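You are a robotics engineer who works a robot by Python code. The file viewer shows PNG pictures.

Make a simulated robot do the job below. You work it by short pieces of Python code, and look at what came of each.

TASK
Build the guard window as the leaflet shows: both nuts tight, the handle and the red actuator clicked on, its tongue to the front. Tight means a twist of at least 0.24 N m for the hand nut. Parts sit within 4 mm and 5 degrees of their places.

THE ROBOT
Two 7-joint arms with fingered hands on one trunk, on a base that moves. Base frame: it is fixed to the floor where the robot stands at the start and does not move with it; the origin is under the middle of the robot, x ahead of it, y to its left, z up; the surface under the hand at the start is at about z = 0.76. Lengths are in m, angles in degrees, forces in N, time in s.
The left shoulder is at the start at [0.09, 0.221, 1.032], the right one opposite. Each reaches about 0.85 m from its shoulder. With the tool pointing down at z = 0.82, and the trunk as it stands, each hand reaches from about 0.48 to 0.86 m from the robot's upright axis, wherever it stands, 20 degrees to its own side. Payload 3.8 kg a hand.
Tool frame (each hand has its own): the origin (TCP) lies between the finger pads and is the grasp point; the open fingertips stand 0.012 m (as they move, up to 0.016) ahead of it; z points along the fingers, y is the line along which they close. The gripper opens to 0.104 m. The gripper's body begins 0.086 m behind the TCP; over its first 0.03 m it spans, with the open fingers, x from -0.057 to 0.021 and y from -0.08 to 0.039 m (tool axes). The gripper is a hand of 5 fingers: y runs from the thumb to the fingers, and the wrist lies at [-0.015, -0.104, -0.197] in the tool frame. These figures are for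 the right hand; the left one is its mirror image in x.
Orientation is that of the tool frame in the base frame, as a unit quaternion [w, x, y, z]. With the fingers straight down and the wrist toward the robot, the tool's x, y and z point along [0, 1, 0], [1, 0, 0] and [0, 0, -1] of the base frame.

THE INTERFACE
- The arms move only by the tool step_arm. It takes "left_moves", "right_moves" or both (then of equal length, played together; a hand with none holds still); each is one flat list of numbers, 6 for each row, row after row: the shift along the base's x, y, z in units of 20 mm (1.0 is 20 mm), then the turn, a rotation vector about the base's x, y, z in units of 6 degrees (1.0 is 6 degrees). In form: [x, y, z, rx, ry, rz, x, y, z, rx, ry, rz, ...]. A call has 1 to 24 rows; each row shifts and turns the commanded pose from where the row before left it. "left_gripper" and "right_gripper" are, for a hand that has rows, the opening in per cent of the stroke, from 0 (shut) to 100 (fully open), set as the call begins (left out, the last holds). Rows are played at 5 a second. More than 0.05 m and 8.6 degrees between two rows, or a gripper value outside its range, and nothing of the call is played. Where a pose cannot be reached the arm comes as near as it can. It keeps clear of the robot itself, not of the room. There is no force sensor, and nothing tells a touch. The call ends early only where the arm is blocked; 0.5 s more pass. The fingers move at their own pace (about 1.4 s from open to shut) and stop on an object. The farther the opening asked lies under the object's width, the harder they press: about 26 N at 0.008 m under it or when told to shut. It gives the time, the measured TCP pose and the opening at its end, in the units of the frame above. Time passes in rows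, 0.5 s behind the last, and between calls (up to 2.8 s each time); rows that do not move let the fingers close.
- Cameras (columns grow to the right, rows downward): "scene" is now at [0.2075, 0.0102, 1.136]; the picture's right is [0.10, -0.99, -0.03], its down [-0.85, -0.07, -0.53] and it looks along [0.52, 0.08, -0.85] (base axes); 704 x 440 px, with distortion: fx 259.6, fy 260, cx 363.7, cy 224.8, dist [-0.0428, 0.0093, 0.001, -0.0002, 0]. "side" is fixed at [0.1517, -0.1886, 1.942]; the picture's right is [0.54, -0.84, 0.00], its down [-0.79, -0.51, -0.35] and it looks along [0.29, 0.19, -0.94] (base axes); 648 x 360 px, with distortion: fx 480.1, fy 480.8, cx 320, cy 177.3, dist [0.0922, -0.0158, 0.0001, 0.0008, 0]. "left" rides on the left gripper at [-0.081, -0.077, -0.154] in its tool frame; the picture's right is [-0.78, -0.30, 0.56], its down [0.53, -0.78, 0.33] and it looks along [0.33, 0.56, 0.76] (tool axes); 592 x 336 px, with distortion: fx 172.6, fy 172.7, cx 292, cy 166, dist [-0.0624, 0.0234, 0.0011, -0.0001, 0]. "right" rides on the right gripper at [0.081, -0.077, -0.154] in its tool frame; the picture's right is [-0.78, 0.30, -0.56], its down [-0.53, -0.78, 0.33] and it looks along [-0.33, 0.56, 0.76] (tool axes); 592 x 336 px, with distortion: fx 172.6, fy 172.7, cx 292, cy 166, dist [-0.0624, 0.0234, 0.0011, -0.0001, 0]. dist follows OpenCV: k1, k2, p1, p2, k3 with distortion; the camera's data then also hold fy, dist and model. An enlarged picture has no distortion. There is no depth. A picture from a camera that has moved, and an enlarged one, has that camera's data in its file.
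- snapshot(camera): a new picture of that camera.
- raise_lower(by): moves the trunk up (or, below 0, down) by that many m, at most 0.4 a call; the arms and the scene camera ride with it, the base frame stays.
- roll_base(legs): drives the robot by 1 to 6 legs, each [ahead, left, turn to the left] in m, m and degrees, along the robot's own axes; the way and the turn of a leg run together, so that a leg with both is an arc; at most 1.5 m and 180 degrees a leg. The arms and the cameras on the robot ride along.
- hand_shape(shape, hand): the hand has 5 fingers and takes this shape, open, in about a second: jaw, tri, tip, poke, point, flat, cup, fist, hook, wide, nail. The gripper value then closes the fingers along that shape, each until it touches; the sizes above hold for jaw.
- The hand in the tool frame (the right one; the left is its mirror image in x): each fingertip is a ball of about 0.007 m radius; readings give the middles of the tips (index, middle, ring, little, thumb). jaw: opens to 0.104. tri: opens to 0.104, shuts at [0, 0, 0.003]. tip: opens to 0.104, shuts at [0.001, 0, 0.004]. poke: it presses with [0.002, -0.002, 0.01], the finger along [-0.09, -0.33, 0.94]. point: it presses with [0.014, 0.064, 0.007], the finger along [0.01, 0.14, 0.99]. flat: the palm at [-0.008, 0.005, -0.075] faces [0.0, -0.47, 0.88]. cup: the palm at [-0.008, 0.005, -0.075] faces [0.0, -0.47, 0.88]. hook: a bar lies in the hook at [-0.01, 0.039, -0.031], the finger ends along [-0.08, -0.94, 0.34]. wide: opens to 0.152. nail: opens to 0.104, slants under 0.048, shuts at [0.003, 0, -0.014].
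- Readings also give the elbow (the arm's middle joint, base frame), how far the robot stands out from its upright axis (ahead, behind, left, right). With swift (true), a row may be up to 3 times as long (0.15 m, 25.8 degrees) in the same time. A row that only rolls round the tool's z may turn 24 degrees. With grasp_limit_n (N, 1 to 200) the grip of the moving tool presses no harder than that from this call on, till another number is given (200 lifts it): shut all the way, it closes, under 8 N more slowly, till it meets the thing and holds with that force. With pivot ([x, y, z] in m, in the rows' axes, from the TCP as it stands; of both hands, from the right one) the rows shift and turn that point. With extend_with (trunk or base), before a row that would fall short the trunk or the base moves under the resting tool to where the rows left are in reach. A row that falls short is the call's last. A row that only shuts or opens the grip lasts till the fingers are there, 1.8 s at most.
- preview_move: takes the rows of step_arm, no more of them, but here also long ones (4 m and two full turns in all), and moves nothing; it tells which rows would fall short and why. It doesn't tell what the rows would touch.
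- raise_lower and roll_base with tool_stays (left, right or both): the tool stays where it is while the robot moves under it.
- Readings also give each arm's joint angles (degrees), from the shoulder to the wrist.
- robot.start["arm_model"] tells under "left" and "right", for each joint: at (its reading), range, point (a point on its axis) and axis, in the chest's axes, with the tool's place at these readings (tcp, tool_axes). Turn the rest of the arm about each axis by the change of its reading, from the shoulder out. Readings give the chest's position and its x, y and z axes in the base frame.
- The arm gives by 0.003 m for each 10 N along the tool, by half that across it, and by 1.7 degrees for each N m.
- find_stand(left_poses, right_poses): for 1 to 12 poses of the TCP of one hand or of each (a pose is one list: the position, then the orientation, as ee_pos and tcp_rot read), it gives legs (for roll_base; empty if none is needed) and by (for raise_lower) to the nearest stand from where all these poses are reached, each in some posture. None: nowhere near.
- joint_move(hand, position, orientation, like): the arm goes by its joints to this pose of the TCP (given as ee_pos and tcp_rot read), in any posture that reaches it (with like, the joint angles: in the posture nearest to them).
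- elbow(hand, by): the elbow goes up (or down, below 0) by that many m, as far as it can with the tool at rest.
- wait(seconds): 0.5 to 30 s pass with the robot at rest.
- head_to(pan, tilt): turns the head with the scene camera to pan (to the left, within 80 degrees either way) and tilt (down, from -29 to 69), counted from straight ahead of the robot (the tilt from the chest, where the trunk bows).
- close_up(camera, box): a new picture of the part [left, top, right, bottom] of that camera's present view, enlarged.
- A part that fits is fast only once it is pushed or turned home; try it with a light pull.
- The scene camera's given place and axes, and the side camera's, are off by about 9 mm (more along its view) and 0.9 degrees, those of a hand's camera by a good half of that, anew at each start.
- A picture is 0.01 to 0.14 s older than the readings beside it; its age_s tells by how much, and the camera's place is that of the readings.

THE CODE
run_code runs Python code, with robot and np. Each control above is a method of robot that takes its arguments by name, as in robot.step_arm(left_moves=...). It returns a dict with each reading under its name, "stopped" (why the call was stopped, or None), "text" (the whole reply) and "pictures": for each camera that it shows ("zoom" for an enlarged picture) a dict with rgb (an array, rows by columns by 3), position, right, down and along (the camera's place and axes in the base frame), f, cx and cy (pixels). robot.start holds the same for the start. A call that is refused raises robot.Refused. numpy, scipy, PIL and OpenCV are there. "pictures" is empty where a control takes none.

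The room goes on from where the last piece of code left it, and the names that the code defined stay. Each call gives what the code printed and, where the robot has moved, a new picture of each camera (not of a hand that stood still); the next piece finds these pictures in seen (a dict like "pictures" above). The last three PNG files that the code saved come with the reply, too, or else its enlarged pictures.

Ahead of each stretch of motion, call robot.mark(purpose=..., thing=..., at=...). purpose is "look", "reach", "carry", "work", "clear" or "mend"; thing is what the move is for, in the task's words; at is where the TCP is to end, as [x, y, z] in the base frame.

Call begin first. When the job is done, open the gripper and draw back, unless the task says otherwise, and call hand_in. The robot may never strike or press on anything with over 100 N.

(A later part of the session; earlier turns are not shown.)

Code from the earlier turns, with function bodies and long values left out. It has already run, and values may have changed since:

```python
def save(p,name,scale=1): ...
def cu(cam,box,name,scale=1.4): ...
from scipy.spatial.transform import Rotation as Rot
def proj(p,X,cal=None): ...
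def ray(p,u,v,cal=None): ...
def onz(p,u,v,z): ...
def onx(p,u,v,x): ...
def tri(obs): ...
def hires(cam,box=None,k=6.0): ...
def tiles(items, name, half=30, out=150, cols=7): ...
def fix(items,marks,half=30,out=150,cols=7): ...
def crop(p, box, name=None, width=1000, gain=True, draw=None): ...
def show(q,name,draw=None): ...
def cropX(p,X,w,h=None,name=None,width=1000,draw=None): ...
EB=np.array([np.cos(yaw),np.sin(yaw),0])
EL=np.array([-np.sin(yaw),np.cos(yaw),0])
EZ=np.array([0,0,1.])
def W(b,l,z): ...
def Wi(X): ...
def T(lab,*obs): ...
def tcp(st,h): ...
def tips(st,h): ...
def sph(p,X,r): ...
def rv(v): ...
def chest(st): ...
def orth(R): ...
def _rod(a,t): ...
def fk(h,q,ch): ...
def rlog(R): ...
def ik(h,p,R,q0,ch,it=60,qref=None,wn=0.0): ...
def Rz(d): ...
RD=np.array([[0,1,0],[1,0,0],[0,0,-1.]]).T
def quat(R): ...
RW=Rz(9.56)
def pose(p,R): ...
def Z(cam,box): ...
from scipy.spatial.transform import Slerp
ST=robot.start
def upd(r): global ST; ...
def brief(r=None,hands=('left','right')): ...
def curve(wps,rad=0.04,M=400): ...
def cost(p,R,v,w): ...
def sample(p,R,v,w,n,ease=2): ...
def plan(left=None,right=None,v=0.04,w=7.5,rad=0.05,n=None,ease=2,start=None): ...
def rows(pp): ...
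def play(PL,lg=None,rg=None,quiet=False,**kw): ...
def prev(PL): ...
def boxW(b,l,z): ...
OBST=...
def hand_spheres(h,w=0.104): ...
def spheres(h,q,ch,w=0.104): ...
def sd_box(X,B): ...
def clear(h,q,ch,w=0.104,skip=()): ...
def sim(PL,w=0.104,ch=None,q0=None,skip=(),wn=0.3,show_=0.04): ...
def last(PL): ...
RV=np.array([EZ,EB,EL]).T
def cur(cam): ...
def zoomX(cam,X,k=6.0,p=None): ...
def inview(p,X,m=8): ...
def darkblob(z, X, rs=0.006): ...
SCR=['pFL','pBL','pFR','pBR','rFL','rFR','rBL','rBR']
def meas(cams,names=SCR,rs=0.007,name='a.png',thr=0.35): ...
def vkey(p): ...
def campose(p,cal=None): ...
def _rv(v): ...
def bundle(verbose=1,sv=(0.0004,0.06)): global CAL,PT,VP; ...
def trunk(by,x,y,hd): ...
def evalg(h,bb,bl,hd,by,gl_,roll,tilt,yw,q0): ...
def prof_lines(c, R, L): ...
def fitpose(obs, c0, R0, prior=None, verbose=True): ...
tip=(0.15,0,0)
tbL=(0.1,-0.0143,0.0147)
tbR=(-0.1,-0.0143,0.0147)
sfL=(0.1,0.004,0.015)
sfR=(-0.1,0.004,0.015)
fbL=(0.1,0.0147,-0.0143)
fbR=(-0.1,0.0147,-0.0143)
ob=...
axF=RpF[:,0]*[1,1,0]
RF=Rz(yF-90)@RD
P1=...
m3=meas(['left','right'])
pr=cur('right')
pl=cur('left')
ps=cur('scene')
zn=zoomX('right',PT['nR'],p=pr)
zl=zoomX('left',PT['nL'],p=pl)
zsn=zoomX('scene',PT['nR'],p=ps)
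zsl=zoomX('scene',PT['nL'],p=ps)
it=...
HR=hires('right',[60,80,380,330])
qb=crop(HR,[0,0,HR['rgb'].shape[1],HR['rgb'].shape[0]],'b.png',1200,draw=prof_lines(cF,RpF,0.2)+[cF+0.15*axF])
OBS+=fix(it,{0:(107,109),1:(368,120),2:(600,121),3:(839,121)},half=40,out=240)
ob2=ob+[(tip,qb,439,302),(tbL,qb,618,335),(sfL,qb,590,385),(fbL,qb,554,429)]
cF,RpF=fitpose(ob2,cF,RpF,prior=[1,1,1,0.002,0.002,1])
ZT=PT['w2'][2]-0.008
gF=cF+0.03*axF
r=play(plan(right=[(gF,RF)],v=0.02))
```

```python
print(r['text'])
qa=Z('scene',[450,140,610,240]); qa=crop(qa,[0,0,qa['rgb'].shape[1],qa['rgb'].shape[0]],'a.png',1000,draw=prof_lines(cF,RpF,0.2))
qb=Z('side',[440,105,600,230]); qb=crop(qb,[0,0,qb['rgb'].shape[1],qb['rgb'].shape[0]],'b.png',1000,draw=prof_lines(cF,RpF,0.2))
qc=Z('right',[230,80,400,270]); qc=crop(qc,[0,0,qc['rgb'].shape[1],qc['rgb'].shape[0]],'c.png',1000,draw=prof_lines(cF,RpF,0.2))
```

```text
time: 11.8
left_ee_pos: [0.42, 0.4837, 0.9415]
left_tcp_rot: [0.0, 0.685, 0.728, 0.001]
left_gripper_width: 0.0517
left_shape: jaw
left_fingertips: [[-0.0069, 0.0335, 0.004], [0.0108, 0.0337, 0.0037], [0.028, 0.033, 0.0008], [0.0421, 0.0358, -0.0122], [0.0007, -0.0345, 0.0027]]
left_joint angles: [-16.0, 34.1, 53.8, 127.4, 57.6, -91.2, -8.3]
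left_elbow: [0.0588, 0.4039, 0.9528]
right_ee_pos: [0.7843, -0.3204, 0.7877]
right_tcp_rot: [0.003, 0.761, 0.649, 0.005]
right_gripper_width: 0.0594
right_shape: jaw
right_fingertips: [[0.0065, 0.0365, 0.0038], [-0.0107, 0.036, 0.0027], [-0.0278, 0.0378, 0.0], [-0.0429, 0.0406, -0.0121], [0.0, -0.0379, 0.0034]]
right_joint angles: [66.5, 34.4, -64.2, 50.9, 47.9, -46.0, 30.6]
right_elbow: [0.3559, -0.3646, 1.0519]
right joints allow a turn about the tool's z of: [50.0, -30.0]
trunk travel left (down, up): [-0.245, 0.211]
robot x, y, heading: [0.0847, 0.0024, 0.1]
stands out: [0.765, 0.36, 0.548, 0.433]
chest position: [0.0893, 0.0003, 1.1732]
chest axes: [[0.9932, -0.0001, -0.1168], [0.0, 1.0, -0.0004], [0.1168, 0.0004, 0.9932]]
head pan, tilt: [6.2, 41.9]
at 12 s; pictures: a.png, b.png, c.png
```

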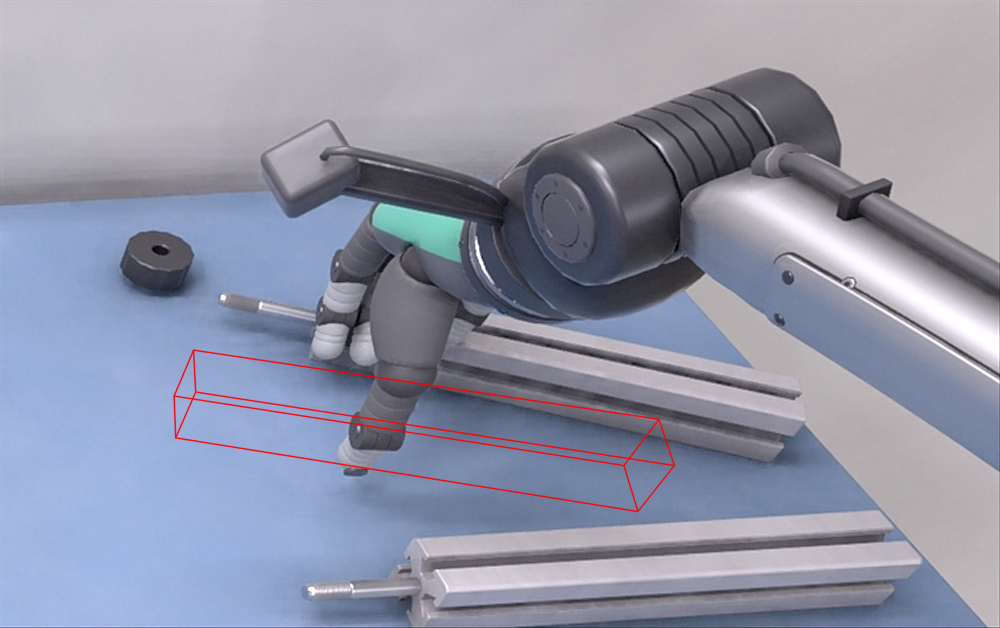

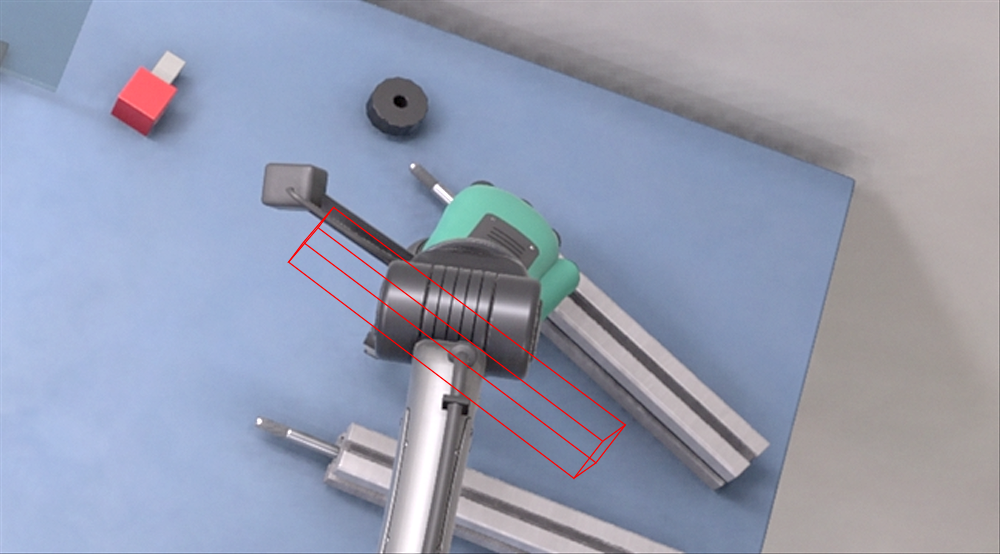

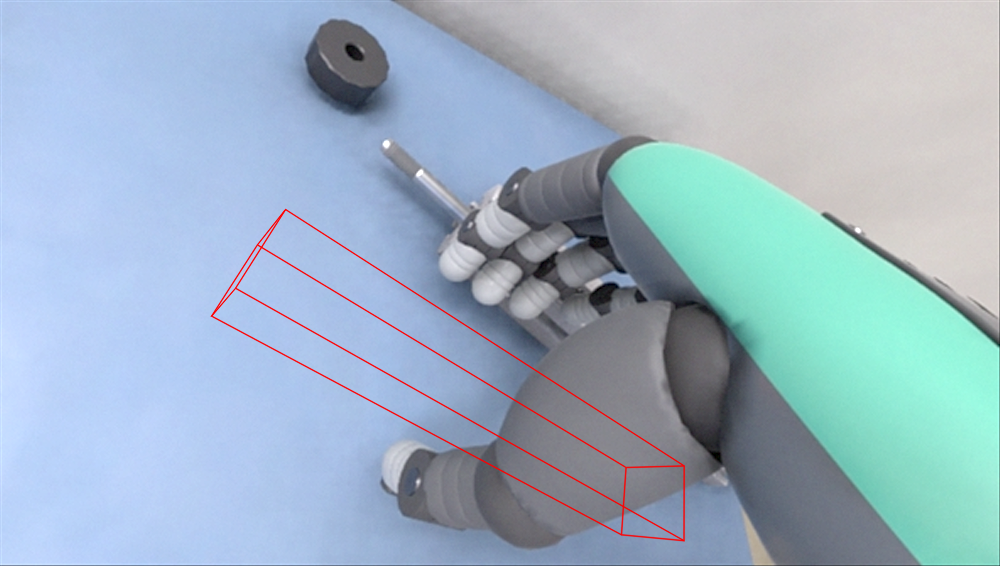

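```python
ob=[(tip,qa,220,297),(tbR,qa,797,378),(sfR,qa,803,402),(fbR,qa,772,463),(tip,qb,412,165),(tbR,qb,769,446),(fbR,qb,719,489),(sfR,qb,751,465),(tip,qc,385,143)]
cF,RpF=fitpose(ob,cF+[0.05,-0.06,0],Rz(76),prior=[1,1,1,0.02,0.02,1]); yF=np.degrees(np.arctan2(RpF[1,0],RpF[0,0])); print(cF,yF,Wi(cF),RpF)
show(qa,'a.png',prof_lines(cF,RpF,0.2)); show(qb,'b.png',prof_lines(cF,RpF,0.2))
axF=RpF[:,0]*[1,1,0]; RF=Rz(yF-90)@RD; gF=cF+0.03*axF; gF[2]=ZT+0.0188
p,R=tcp(ST,'right')
P1=plan(right=[(p+[-0.002,0,0.04],R),(gF+[0,0,0.055],RF),(gF+[0,0,0.03],RF)],v=0.025,rad=0.02); q1=sim(P1,0.06)
P2=plan(right=[(gF,RF)],start=last(P1)); sim(P2,0.06,None,q1)
prev(plan(right=[(p+[-0.002,0,0.04],R),(gF+[0,0,0.055],RF),(gF,RF)],v=0.025,rad=0.02))
```

```text
d mm [ -1.9851 -15.9881  -0.3366] deg [ 0.4337 -0.7746 -1.6118] res mm [0.4 0.6 0.8 1.2 0.1 2.3 2.1 1.  1.5]
[ 0.8256 -0.4261  0.7788] 74.39158717977901 [ 0.2696 -0.5333  0.7788] [[ 0.269  -0.963  -0.0136]
 [ 0.9631  0.2692 -0.0074]
 [ 0.0108 -0.0111  0.9999]]
right n 8 ikerr 0.0252 qend [ 81.  29. -89.  26.  74. -36.  23.] margin [ 87.  38.  58.   0.  89.  64. 141.] {'table': (np.float64(0.009), 'hand', 0)}
right n 3 ikerr 0.0341 qend [ 78.  28. -89.  26.  72. -33.  25.] margin [ 89.  51.  58.  24.  90.  79. 147.] {'table': (np.float64(0.01), 'hand', 3)}
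10 rows; right hand would fall short: row 7, 8, 9 (row 7: the arm is stretched; short by 0.018 m and 1.0 degrees; the last pose is in reach with the trunk moved by -0.15 m; with extend_with the robot looks for a place from which the rows are in reach)
right fingertips at the last pose, as now bent (base frame): [[0.871, -0.402, 0.776], [0.866, -0.418, 0.777], [0.863, -0.434, 0.78], [0.861, -0.45, 0.792], [0.797, -0.387, 0.778]]
at 12 s; pictures: scene, side, a.png, b.png
```

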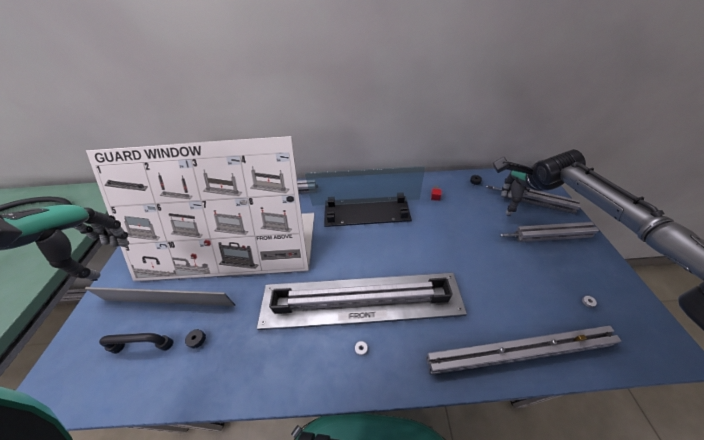

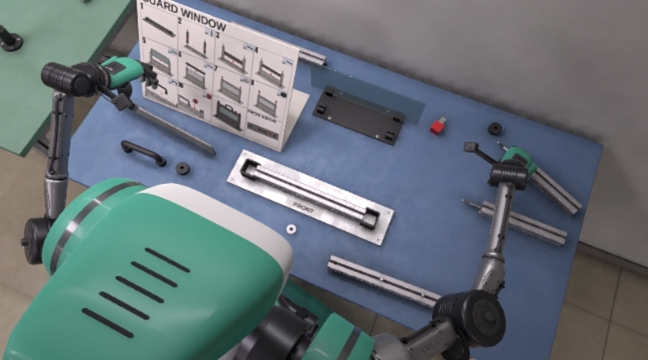

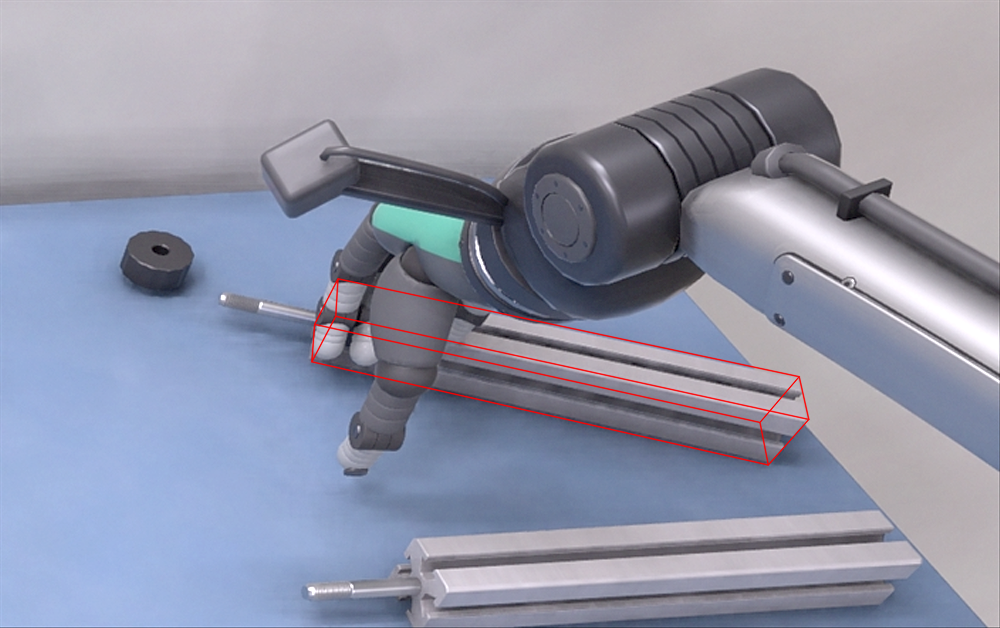

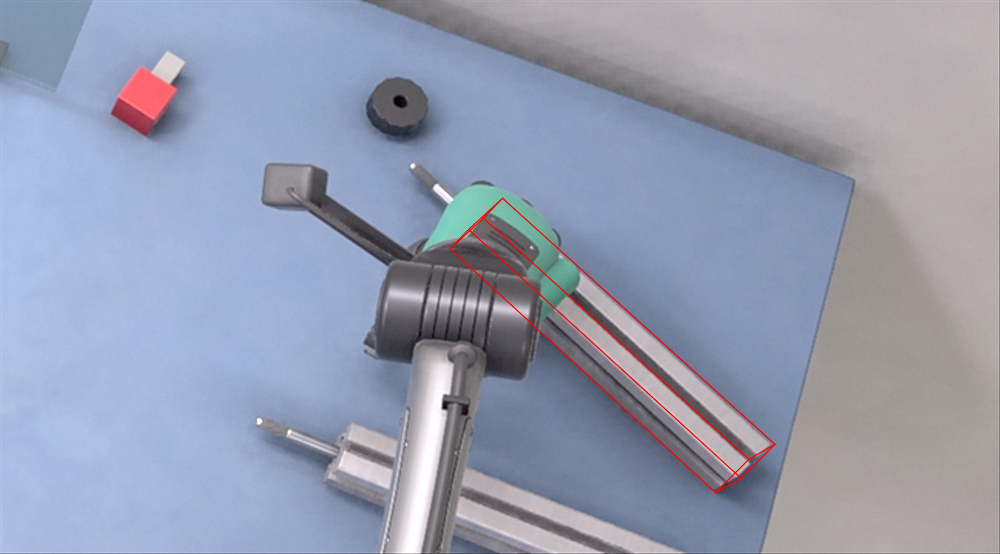

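```python
def leg_to(b,l,hd,st=None):
    x,y,h=(st or ST)['robot x, y, heading']; X=W(b,l,0); d=np.array([X[0]-x,X[1]-y,0]); t=9.6+hd-h
    e=Rz(-(h+t/2))@d; k=1 if abs(t)<1e-3 else np.radians(t/2)/np.sin(np.radians(t/2))
    return [float(e[0]*k),float(e[1]*k),float(t)]
robot.mark(purpose='mend',thing='far post',at=[float(x) for x in gF])
p,R=tcp(ST,'right')
r=play(plan(right=[(p+[-0.003,0,0.065],R)],v=0.03))
lg=leg_to(-0.382,-0.07,0); print(lg)
r=upd(robot.roll_base(legs=[lg])); brief(); print(Wi(np.r_[ST['robot x, y, heading'][:2],0]))
```

```text
t 13.3 stopped None base [0.0847, 0.0024, 0.1] chest [0.092, -0.0003, 1.1737] pitch 6.8
right [0.7807, -0.3193, 0.8498] [0.0, 0.76, 0.649, 0.0] w 0.0598 q [69.6, 39.0, -61.9, 60.1, 48.7, -55.1, 31.4] elb [0.3507, -0.3838, 1.0711]
right err mm [-0.6  1.1 -2.9] deg [-0.1106  0.6588  0.0744]
[0.014666240943766685, -0.08146884262591031, 9.5]
t 15.1 stopped None base [0.108, -0.0777, 9.4] chest [0.1117, -0.0767, 1.1734] pitch 6.8
left [0.3563, 0.4557, 0.9398] [0.0, 0.621, 0.784, 0.001] w 0.0517 q [-16.0, 34.1, 53.9, 127.5, 57.6, -91.2, -8.3] elb [0.0124, 0.3202, 0.9538]
right [0.8474, -0.2773, 0.85] [0.0, 0.703, 0.711, -0.001] w 0.0598 q [69.5, 39.0, -61.9, 60.1, 48.7, -55.2, 31.4] elb [0.436, -0.4127, 1.0686]
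[-0.3802 -0.0706  0.    ]
at 15 s; pictures: scene, right, left, side
```

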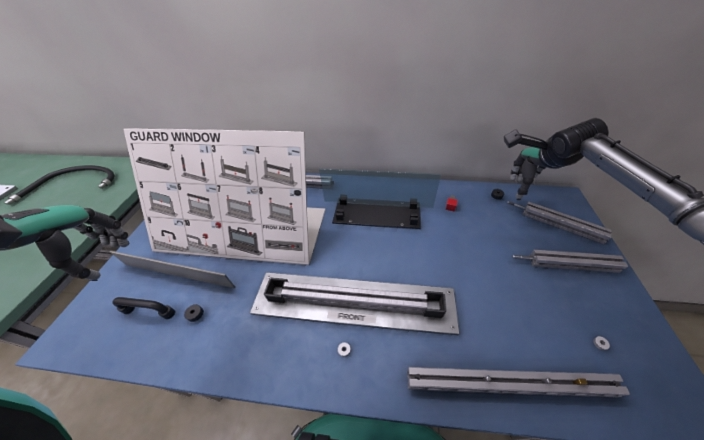

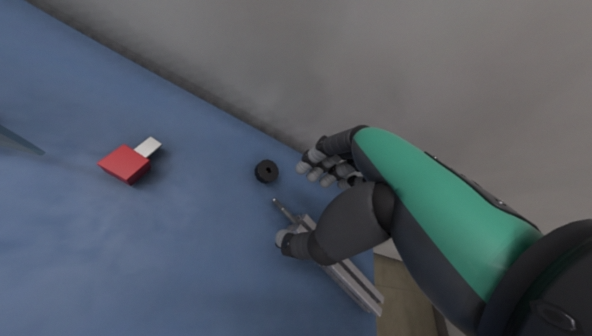

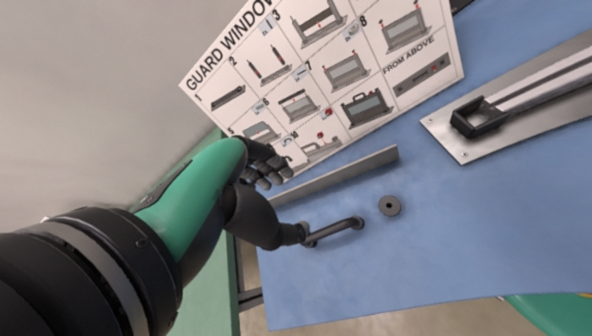

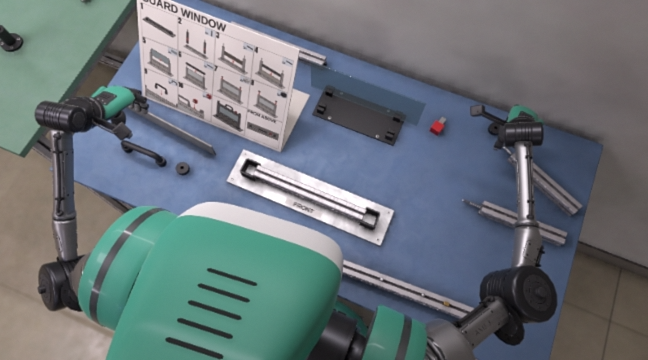

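```python
m4=meas(['scene','left'],name='c.png')
zr=Z('right',[250,160,400,330]); zs=Z('scene',[490,180,630,280])
qa=crop(zs,[0,0,zs['rgb'].shape[1],zs['rgb'].shape[0]],'a.png',1000,draw=prof_lines(cF,RpF,0.2)+[cF+0.15*axF,PT['nR']]); qb=crop(zr,[0,0,zr['rgb'].shape[1],zr['rgb'].shape[0]],'b.png',1000,draw=prof_lines(cF,RpF,0.2)+[cF+0.15*axF,PT['nR']])
```

```text
0 scene pFL 1.32 [-0.4  1.4] | 1 scene pBL 1.23 [-0.3  1. ] | 2 scene pFR 1.22 [0.5 1.3] | 3 scene pBR 1.21 [0.4 1.3] | 4 scene rFL 1.01 [-0.   0.9] | 5 scene rFR 0.97 [0.1 0.8] | 6 left pFL 1.31 [6.7 1.9] | 7 left pBL 1.26 [5.5 1. ] | 8 left rFL 1.01 [ 4.2 -0.5] |
at 15 s; pictures: c.png, a.png, b.png
```

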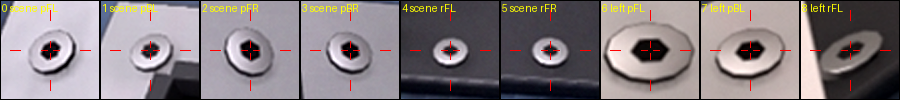

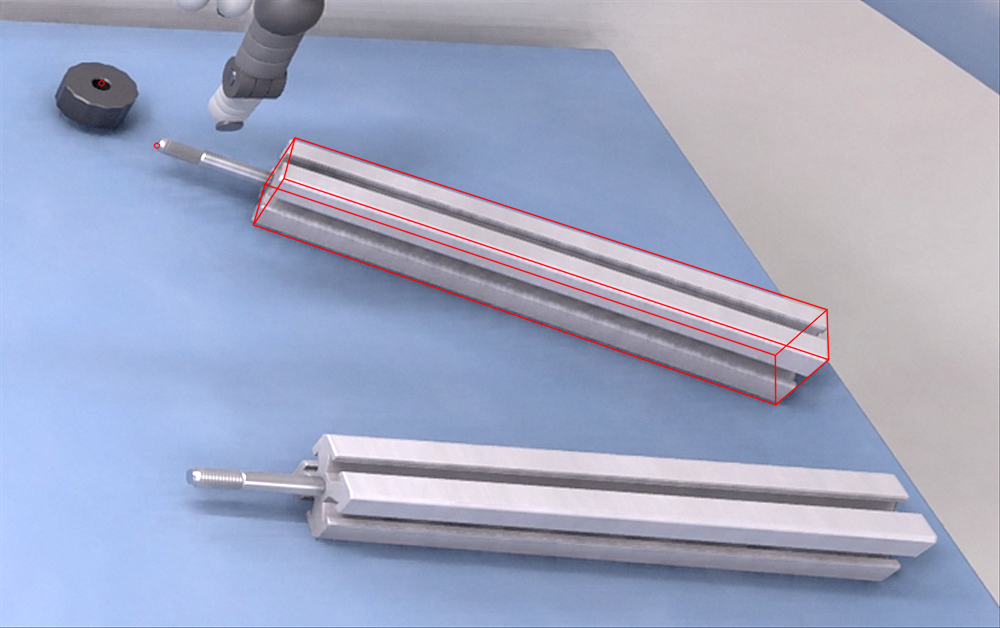

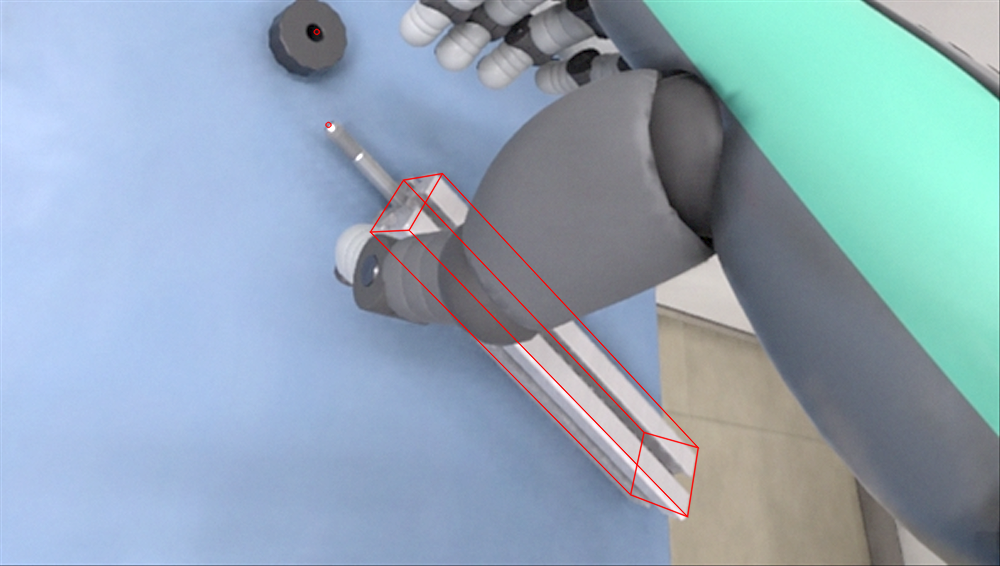

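```python
OBS+=m4[:8]; bundle(0); PC=np.mean([PT[n] for n in SCR[:4]],0); ZT=PT['w2'][2]-0.008; print(ZT,PC)
axF=axF/np.linalg.norm(axF); gF=cF+0.03*axF; gF[2]=ZT+0.0188
P1=plan(right=[(gF+[0,0,0.055],RF),(gF,RF)],v=0.03,rad=0.02); sim(P1,0.06); prev(P1)
robot.mark(purpose='reach',thing='far post',at=[float(x) for x in gF])
r=play(P1)
```

```text
chi2 52.8 dof 148 maxres 0.7
0.7642049432700943 [0.4721 0.0538 0.7743]
right n 8 ikerr 0.0 qend [ 62.  44. -59.  53.  44. -49.  41.] margin [100.  61.  85.  51. 115.  59. 131.] {'table': (np.float64(0.004), 'hand', 8)}
8 rows; every row is in reach
right fingertips at the last pose, as now bent (base frame): [[0.87, -0.402, 0.779], [0.866, -0.419, 0.779], [0.862, -0.434, 0.783], [0.86, -0.45, 0.795], [0.796, -0.388, 0.78]]
t 17.0 stopped None base [0.108, -0.0776, 9.4] chest [0.1128, -0.0774, 1.174] pitch 6.8
right [0.8326, -0.3979, 0.7822] [0.0, 0.796, 0.605, 0.001] w 0.0598 q [61.4, 44.3, -58.8, 54.3, 43.5, -49.1, 41.1] elb [0.4119, -0.4385, 1.0506]
right err mm [-1.1188 -0.742  -0.8049] deg [ 0.0693 -0.0913  0.0817]
at 17 s; pictures: scene, right, side
```

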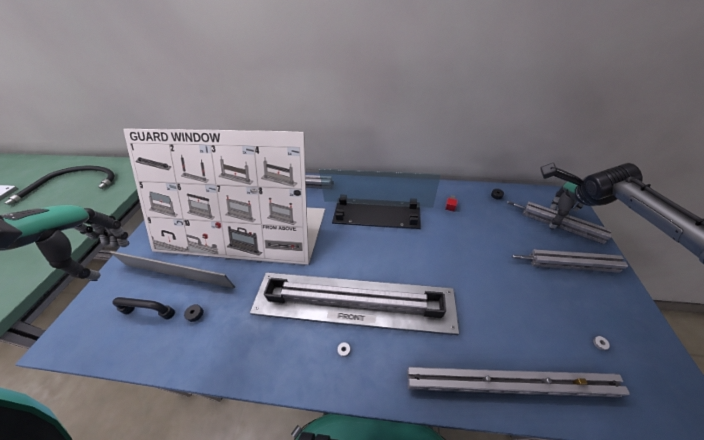

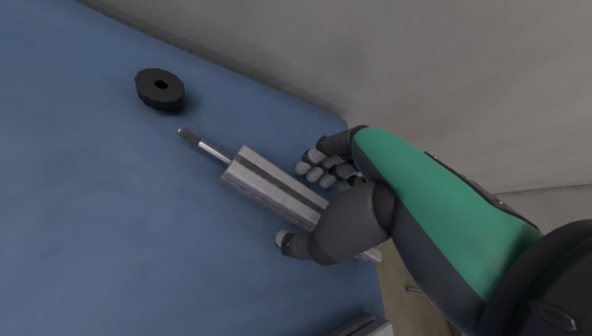

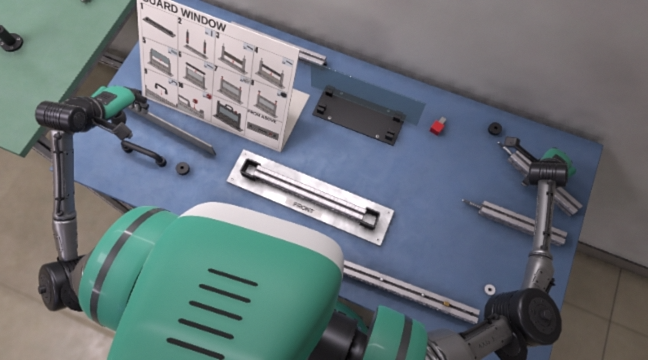

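```python
def grip(h,val,n=1,**kw):
    r=upd(robot.step_arm(**{h+'_moves':[0.0]*(6*n),h+'_gripper':val},**kw)); brief(r,[h]); print(r[h+'_fingertips']); return r
r=grip('right',0)
zr=Z('right',[160,110,400,280]); zs=Z('scene',[500,170,630,260])
qa=crop(zs,[0,0,zs['rgb'].shape[1],zs['rgb'].shape[0]],'a.png',900,draw=prof_lines(cF,RpF,0.2)); qb=crop(zr,[0,0,zr['rgb'].shape[1],zr['rgb'].shape[0]],'b.png',1000,draw=prof_lines(cF,RpF,0.2)+[(sph(zr,X,0.007),(0,255,0)) for X in tips(ST,'right')])
```

```text
t 19.0 stopped None base [0.108, -0.0776, 9.4] chest [0.1128, -0.0774, 1.174] pitch 6.8
right [0.8325, -0.3978, 0.7823] [0.001, 0.796, 0.605, 0.001] w 0.0253 q [61.4, 44.4, -58.8, 54.4, 43.5, -49.1, 41.2] elb [0.4119, -0.4385, 1.0506]
[[0.0063, 0.0185, 0.0045], [-0.0112, 0.0178, 0.0039], [-0.0286, 0.0167, -0.0005], [-0.0431, 0.016, -0.0127], [0.001, -0.0224, 0.0034]]
at 19 s; pictures: scene, right, side, a.png, b.png
```

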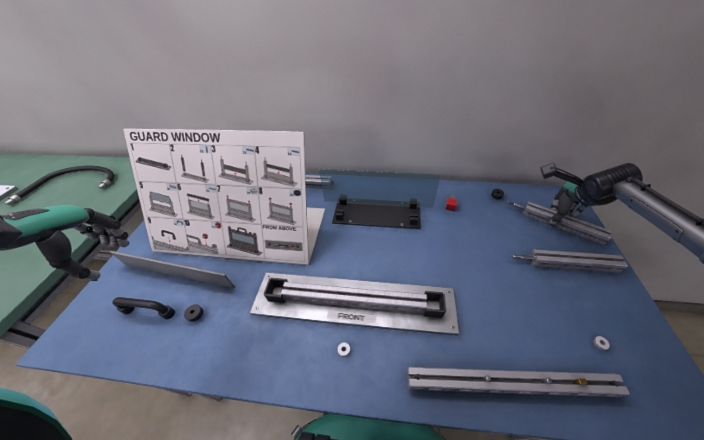

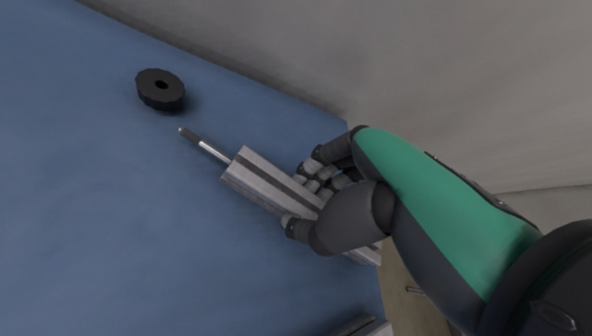

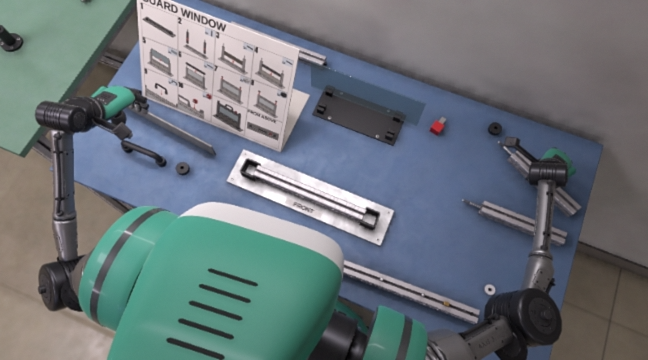

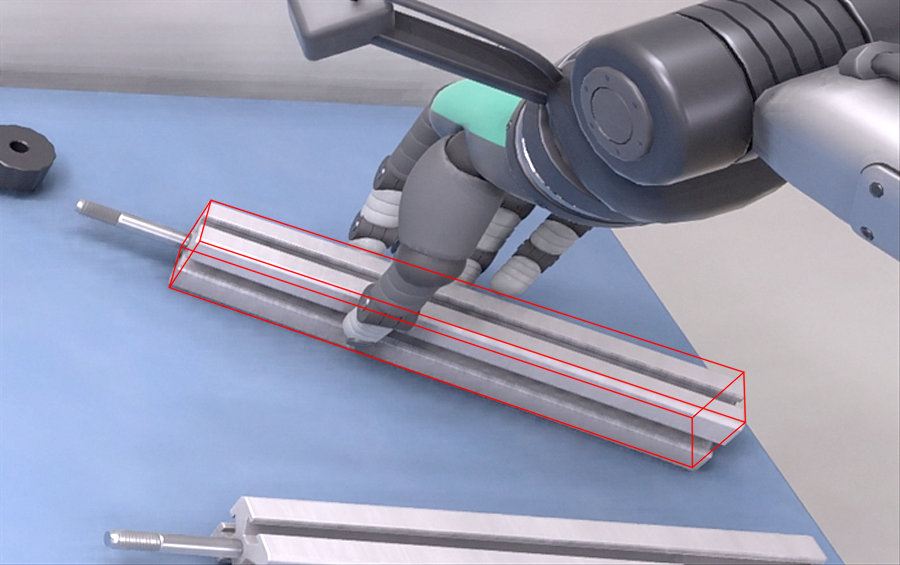

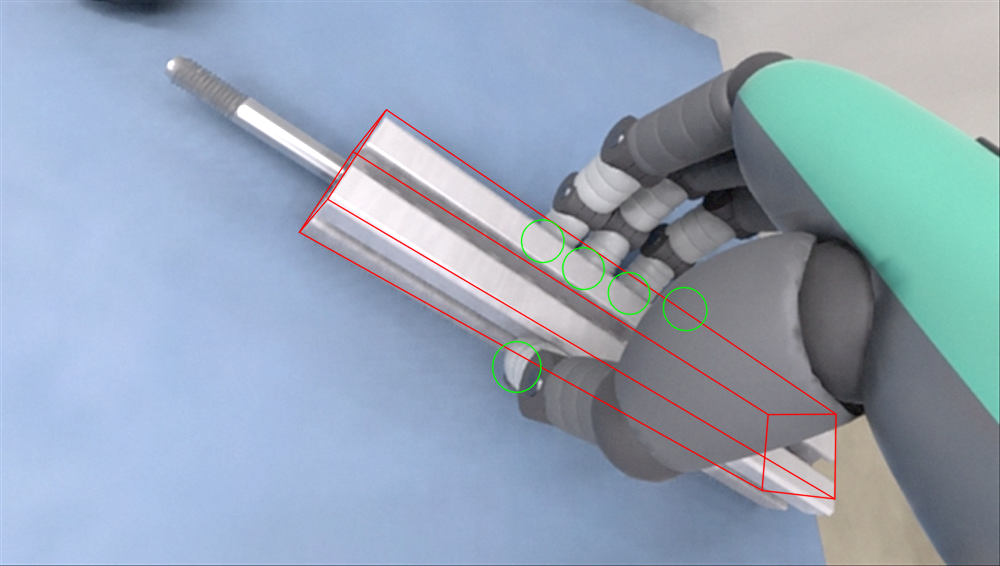

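```python
yaw=np.arctan2(*(PT['pFL']+PT['pBL']-PT['pFR']-PT['pBR'])[[1,0]])-np.pi/2; print(np.degrees(yaw))
def setW():
    global PC,yaw,EB,EL,RW,RV
    PC=np.mean([PT[n] for n in SCR[:4]],0); yaw=np.arctan2(*(PT['pFL']+PT['pBL']-PT['pFR']-PT['pBR'])[[1,0]])-np.pi/2
    EB=np.array([np.cos(yaw),np.sin(yaw),0]); EL=np.array([-np.sin(yaw),np.cos(yaw),0]); RW=Rz(np.degrees(yaw)); RV=np.array([EZ,EB,EL]).T
setW()
def slerp(A,B,t): return Slerp([0,1],Rot.from_matrix([A,B]))(t).as_matrix()
ZP=PC[2]-0.001; print(ZP)
p,R=tcp(ST,'right')
hv=W(0.002,0.165-0.004,ZP+0.03+0.025+0.131)
P3=plan(right=[(p+[0,0,0.07],R),(W(0.12,-0.27,0.96),slerp(R,RV,0.5)),(hv+[0,0,0.03]-0.10*EL,RV),(hv,RV)],rad=0.06); sim(P3,0.03); prev(P3)
def held(PL,h,pts,skip=()):
    worst={}
    for i,(p,R) in enumerate(zip(PL[h][0],PL[h][1].as_matrix())):
        X=p+np.array(pts)@R.T
        for n,B in OBST.items():
            if n in skip: continue
            d=sd_box(X,B).min()
            if n not in worst or d<worst[n][0]: worst[n]=(round(float(d),3),i)
    print('held',{k:v for k,v in worst.items() if v[0]<0.05})
postpts=[(x,y,z+0.004) for x in np.linspace(-0.131,0.07,8) for y in(-.015,.015) for z in (-.015,.015)]+[(0.12,0,0.004)]
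held(P3,'right',postpts)
```

```text
9.659467700057453
0.7733091455392362
right n 23 ikerr 0.0 qend [  9.   4. -50. 108.   9. -17.  86.] margin [75. 27. 88. 12. 93. 56. 72.] {'table': (np.float64(0.003), 'hand', 0)}
23 rows; every row is in reach
right fingertips at the last pose, as now bent (base frame): [[0.465, 0.22, 0.965], [0.465, 0.22, 0.948], [0.464, 0.216, 0.931], [0.465, 0.204, 0.916], [0.425, 0.212, 0.961]]
held {'table': (-0.002, 0), 'base': (0.022, 23), 'postN': (0.041, 6)}
at 19 s; pictures: scene, side
```

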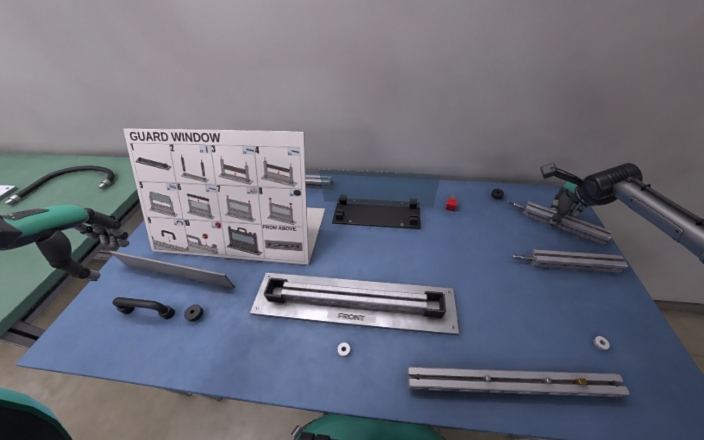

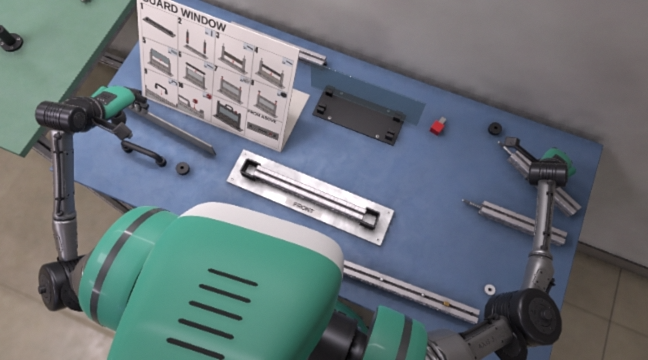

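```python
robot.mark(purpose='carry',thing='first post to the left socket',at=[float(x) for x in W(0.002,0.161,ZP+0.131)])
r=play(P3); print(r['right_fingertips'])
```

```text
t 24.2 stopped None base [0.108, -0.0776, 9.4] chest [0.1129, -0.0773, 1.1737] pitch 6.8
right [0.4486, 0.2123, 0.9578] [-0.54, 0.456, 0.542, 0.454] w 0.021 q [14.1, 7.4, -54.1, 108.3, -1.8, -17.0, 102.0] elb [0.2431, -0.2918, 0.8795]
right err mm [ 1.539  -0.5547 -1.5091] deg [-0.2284 -0.0193  0.2105]
[[0.0063, 0.0185, 0.0045], [-0.0119, 0.0172, 0.0038], [-0.0269, 0.0172, 0.0001], [-0.0427, 0.0147, -0.0122], [-0.0008, -0.0204, 0.003]]
at 24 s; pictures: scene, right, side
```

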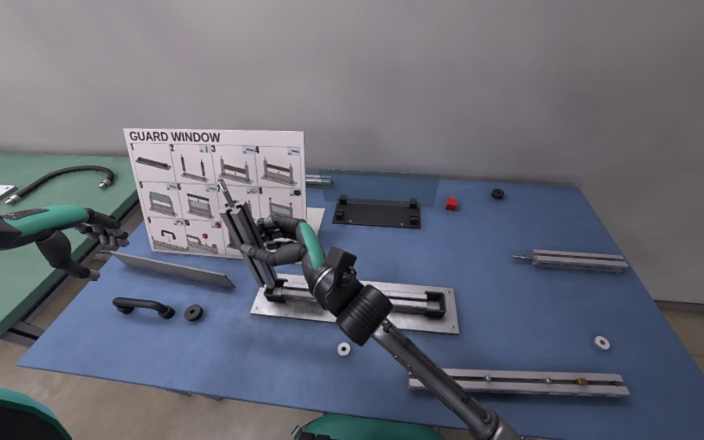

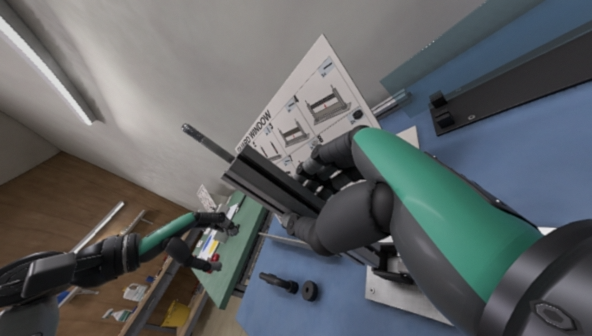

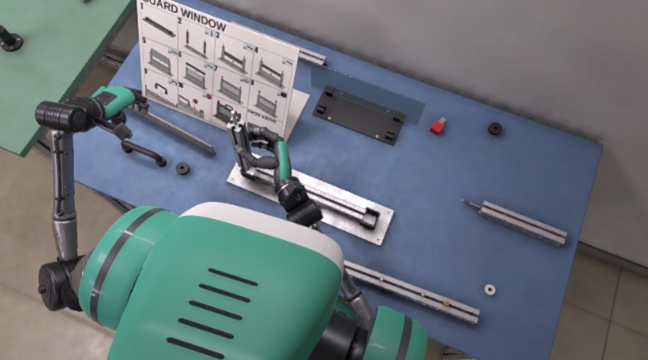

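```python
m5=meas(['right','scene'],name='a.png',rs=0.008)
pr=cur('right'); zn=zoomX('right',PT['nL'],p=pr); it=[['nL',zn,*proj(zn,PT['nL'])]]; tiles(it,'b.png',half=40,out=240)
```

```text
0 right pFL 1.28 [24.8  6.2] | 1 right rFL 0.93 [31.7  3.1] | 2 scene pFL 1.31 [0.6 0.3] | 3 scene pBL 0.76 [18.6 -9.4] | 4 scene pFR 1.24 [1.  0.2] | 5 scene pBR 1.2 [0.9 0. ] | 6 scene rFL 1.03 [0.3 0.2] | 7 scene rFR 0.99 [0.2 0.1] |
at 24 s; pictures: a.png, b.png
```

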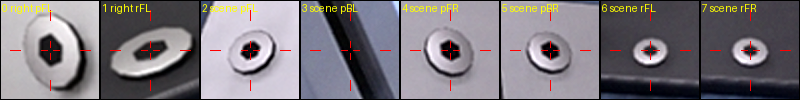

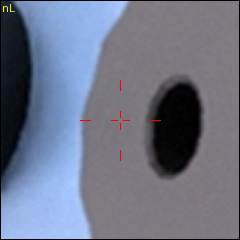

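```python
OBS+=[m5[i] for i in (0,1,2,4,5,6,7)]+fix(it,{0:(174,127)},half=40,out=240); bundle(2); setW(); ZP=PC[2]-0.001; ZT=PT['w2'][2]-0.008
```

```text
chi2 61.6 dof 164 maxres 0.9
scene [0.6 3.4 1.2] [ 0.26 -0.5   0.46]
side [ 0.4 -4.1  1.9] [ 0.37 -0.08 -0.11]
left [ 1.3 -1.9 -3.8] [-0.22  0.14  0.15]
right [-3.8 -0.  18.7] [ 0.02 -0.42  0.02]
nL [0.3543 0.3711 0.7791] [1.4 0.8 0.8]
nR [ 0.9004 -0.2583  0.7791] [1.9 0.8 0.8]
pBL [0.477  0.2608 0.7698] [1.5 0.7 0.8]
pBR [ 0.5446 -0.1393  0.7698] [1.5 0.6 0.8]
pFL [0.4021 0.2481 0.7698] [1.4 0.6 0.8]
pFR [ 0.4697 -0.1519  0.7699] [1.4 0.6 0.8]
rBL [0.7744 0.1459 0.7676] [1.8 0.6 0.9]
rBR [0.7977 0.0078 0.7676] [1.8 0.6 0.9]
rFL [0.6915 0.1319 0.7676] [1.7 0.6 0.8]
rFR [ 0.7148 -0.0061  0.7676] [1.7 0.6 0.8]
w1 [0.3748 0.0437 0.7679] [1.4 0.5 0.8]
w2 [ 0.5125 -0.4334  0.7679] [1.5 1.  0.8]
('left', np.float64(0.3013), np.float64(0.3576), np.float64(1.0935)) [-0.2 -0.2  0.2] [ 0.01 -0.04 -0.03]
('left', np.float64(0.351), np.float64(0.3983), np.float64(1.0945)) [0.1 0.2 0. ] [-0.01  0.02  0.04]
('left', np.float64(0.4101), np.float64(0.1826), np.float64(1.1669)) [-0.2  0.1 -0.6] [-0.02  0.01  0.01]
('left', np.float64(0.4104), np.float64(0.1823), np.float64(1.2868)) [0.3 0.1 0.7] [-0.03 -0.06  0.01]
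('left', np.float64(0.4961), np.float64(0.1829), np.float64(1.2869)) [ 0.1 -0.3 -0.4] [ 0.04  0.08 -0.03]
('right', np.float64(0.3989), np.float64(0.047), np.float64(1.0403)) [-0.1  0.1 -0.1] [-0.04 -0.03 -0.04]
('right', np.float64(0.4095), np.float64(-0.0217), np.float64(1.2121)) [-0.1 -0.   0.2] [0.02 0.04 0.01]
('right', np.float64(0.4107), np.float64(-0.0209), np.float64(1.3293)) [ 0.5 -0.  -0.3] [-0.01  0.03  0.01]
('right', np.float64(0.4957), np.float64(-0.0223), np.float64(1.3322)) [-0.4 -0.3  0.2] [ 0.06 -0.07  0.03]
('right', np.float64(0.716), np.float64(-0.2307), np.float64(1.0092)) [0.1 0.3 0.1] [-0.03  0.01 -0.  ]
('scene', np.float64(0.1433), np.float64(0.0102), np.float64(1.29)) [ 0.   0.  -0.1] [ 0.   -0.01 -0.  ]
('scene', np.float64(0.2075), np.float64(0.0102), np.float64(1.136)) [-0.  -0.1 -0.2] [ 0.01 -0.    0.01]
('scene', np.float64(0.229), np.float64(0.0101), np.float64(1.2909)) [-0.  0. -0.] [-0.   -0.01 -0.02]
('scene', np.float64(0.2293), np.float64(0.0102), np.float64(1.2902)) [-0.  0.  0.] [-0.   -0.01 -0.  ]
('scene', np.float64(0.2467), np.float64(-0.0435), np.float64(1.2907)) [ 0.1 -0.   0.1] [ 0.    0.02 -0.  ]
('scene', np.float64(0.2472), np.float64(-0.0445), np.float64(1.2904)) [-0.   0.   0.1] [0.   0.   0.02]
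plate [0.4734 0.0544 0.7698] 0.405644589570046 9.595673921272876
at 24 s; pictures: none, as the robot has not moved
```

```python
def sock_lines(l):
    z=ZP+0.0295
    return [(np.array([W(b,l+d,z) for b,d in [(.0177,-.018),(.0177,.018),(-.0177,.018),(-.0177,-.018)]]) if l>0 else np.array([W(b,l-d,z) for b,d in [(.0177,-.018),(.0177,.018),(-.0177,.018),(-.0177,-.018)]]),(0,255,0))]
p,R=tcp(ST,'right'); cP=p+R@[-0.031,-0.001,0.004]; RP=R.copy()
def full(z,name,width=1000,draw=None): return crop(z,[0,0,z['rgb'].shape[1],z['rgb'].shape[0]],name,width,True,draw)
Hs=hires('scene',[200,170,310,320]); Hl=hires('left',[400,0,592,170]); Hd=hires('side',[205,105,290,195])
dr=prof_lines(cP,RP,0.2)+sock_lines(0.165)+[cP+RP[:,0]*0.15]
qa=full(Hs,'a.png',800,dr); qb=full(Hl,'b.png',1000,dr); qc=full(Hd,'c.png',800,dr)
```

```text
at 24 s; pictures: a.png, b.png, c.png
```

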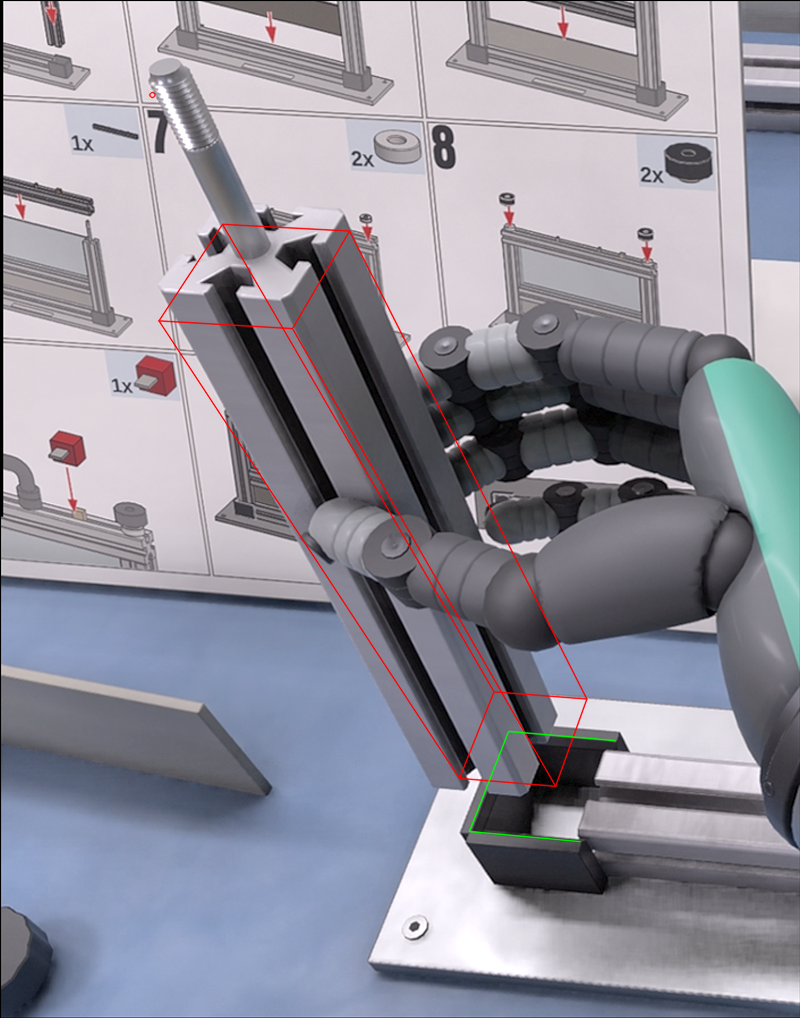

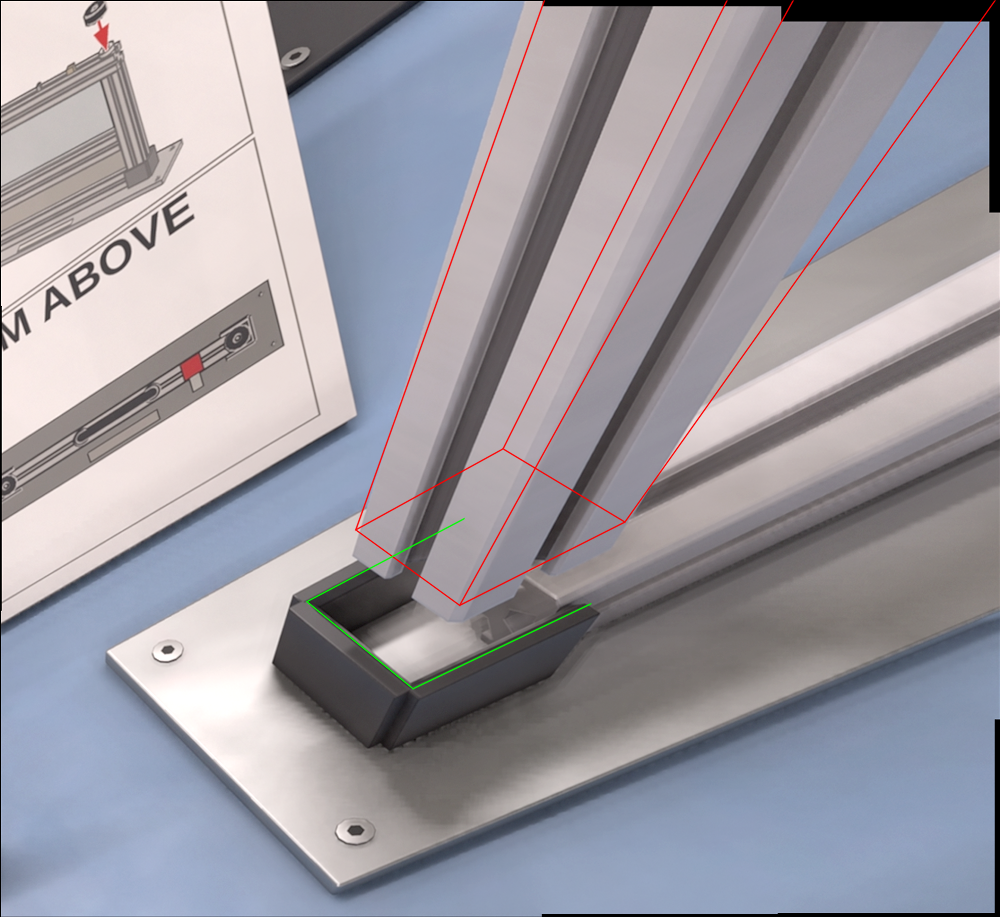

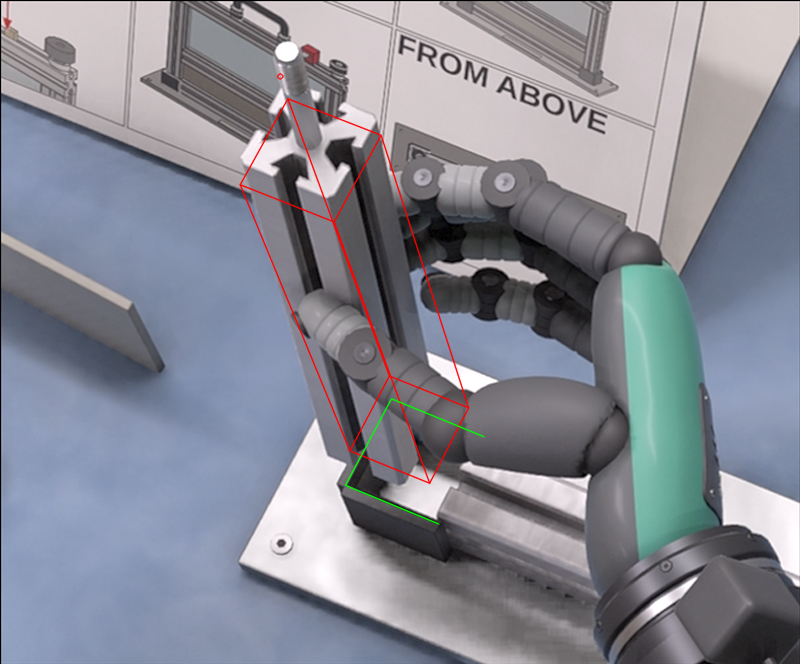

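```python
k=0.0144
ob=[((0.15,0,0),qa,166,67),((0.1,-k,k),qa,162,288),((0.1,-k,-k),qa,290,300),((0.1,k,-k),qa,345,210),((-0.1,-k,k),qa,431,786),((-0.1,-k,-k),qa,526,794),((-0.1,k,-k),qa,557,714),
((-0.1,k,k),qb,353,560),((-0.1,-k,k),qb,456,622),((-0.1,-k,-k),qb,614,546),
((0.15,0,0),qc,287,51),((0.1,-k,k),qc,243,168),((0.1,-k,-k),qc,335,199),((0.1,k,-k),qc,375,112),((-0.1,-k,k),qc,330,459),((-0.1,-k,-k),qc,403,485)]
cP,RP=fitpose(ob,cP,RP)
print('bottom',Wi(cP-0.1*RP[:,0])*1000,'top',Wi(cP+0.1*RP[:,0])*1000,'rot W',np.degrees(RW.T@rlog(RP@RV.T)))
T('tip',(qa,166,67),(qc,287,51))
dr=prof_lines(cP,RP,0.2)+sock_lines(0.165)+[cP+RP[:,0]*0.15]
show(qa,'a.png',dr);show(qb,'b.png',dr)
```

```text
d mm [-1.2515  3.899   2.0684] deg [0.7351 3.2499 2.1499] res mm [1.  1.3 0.2 0.7 0.9 0.3 0.7 0.8 1.2 0.2 0.6 1.1 0.4 1.5 1.5 0.7]
bottom [ -5.1381 169.4008 829.0154] top [   5.7293  165.9843 1028.6907] rot W [1.0452 3.0937 2.4305]
tip [0.4543 0.219  1.0772] W [   8.6461  165.4665 1077.2486] [0.42, 0.42]
at 24 s; pictures: a.png, b.png
```

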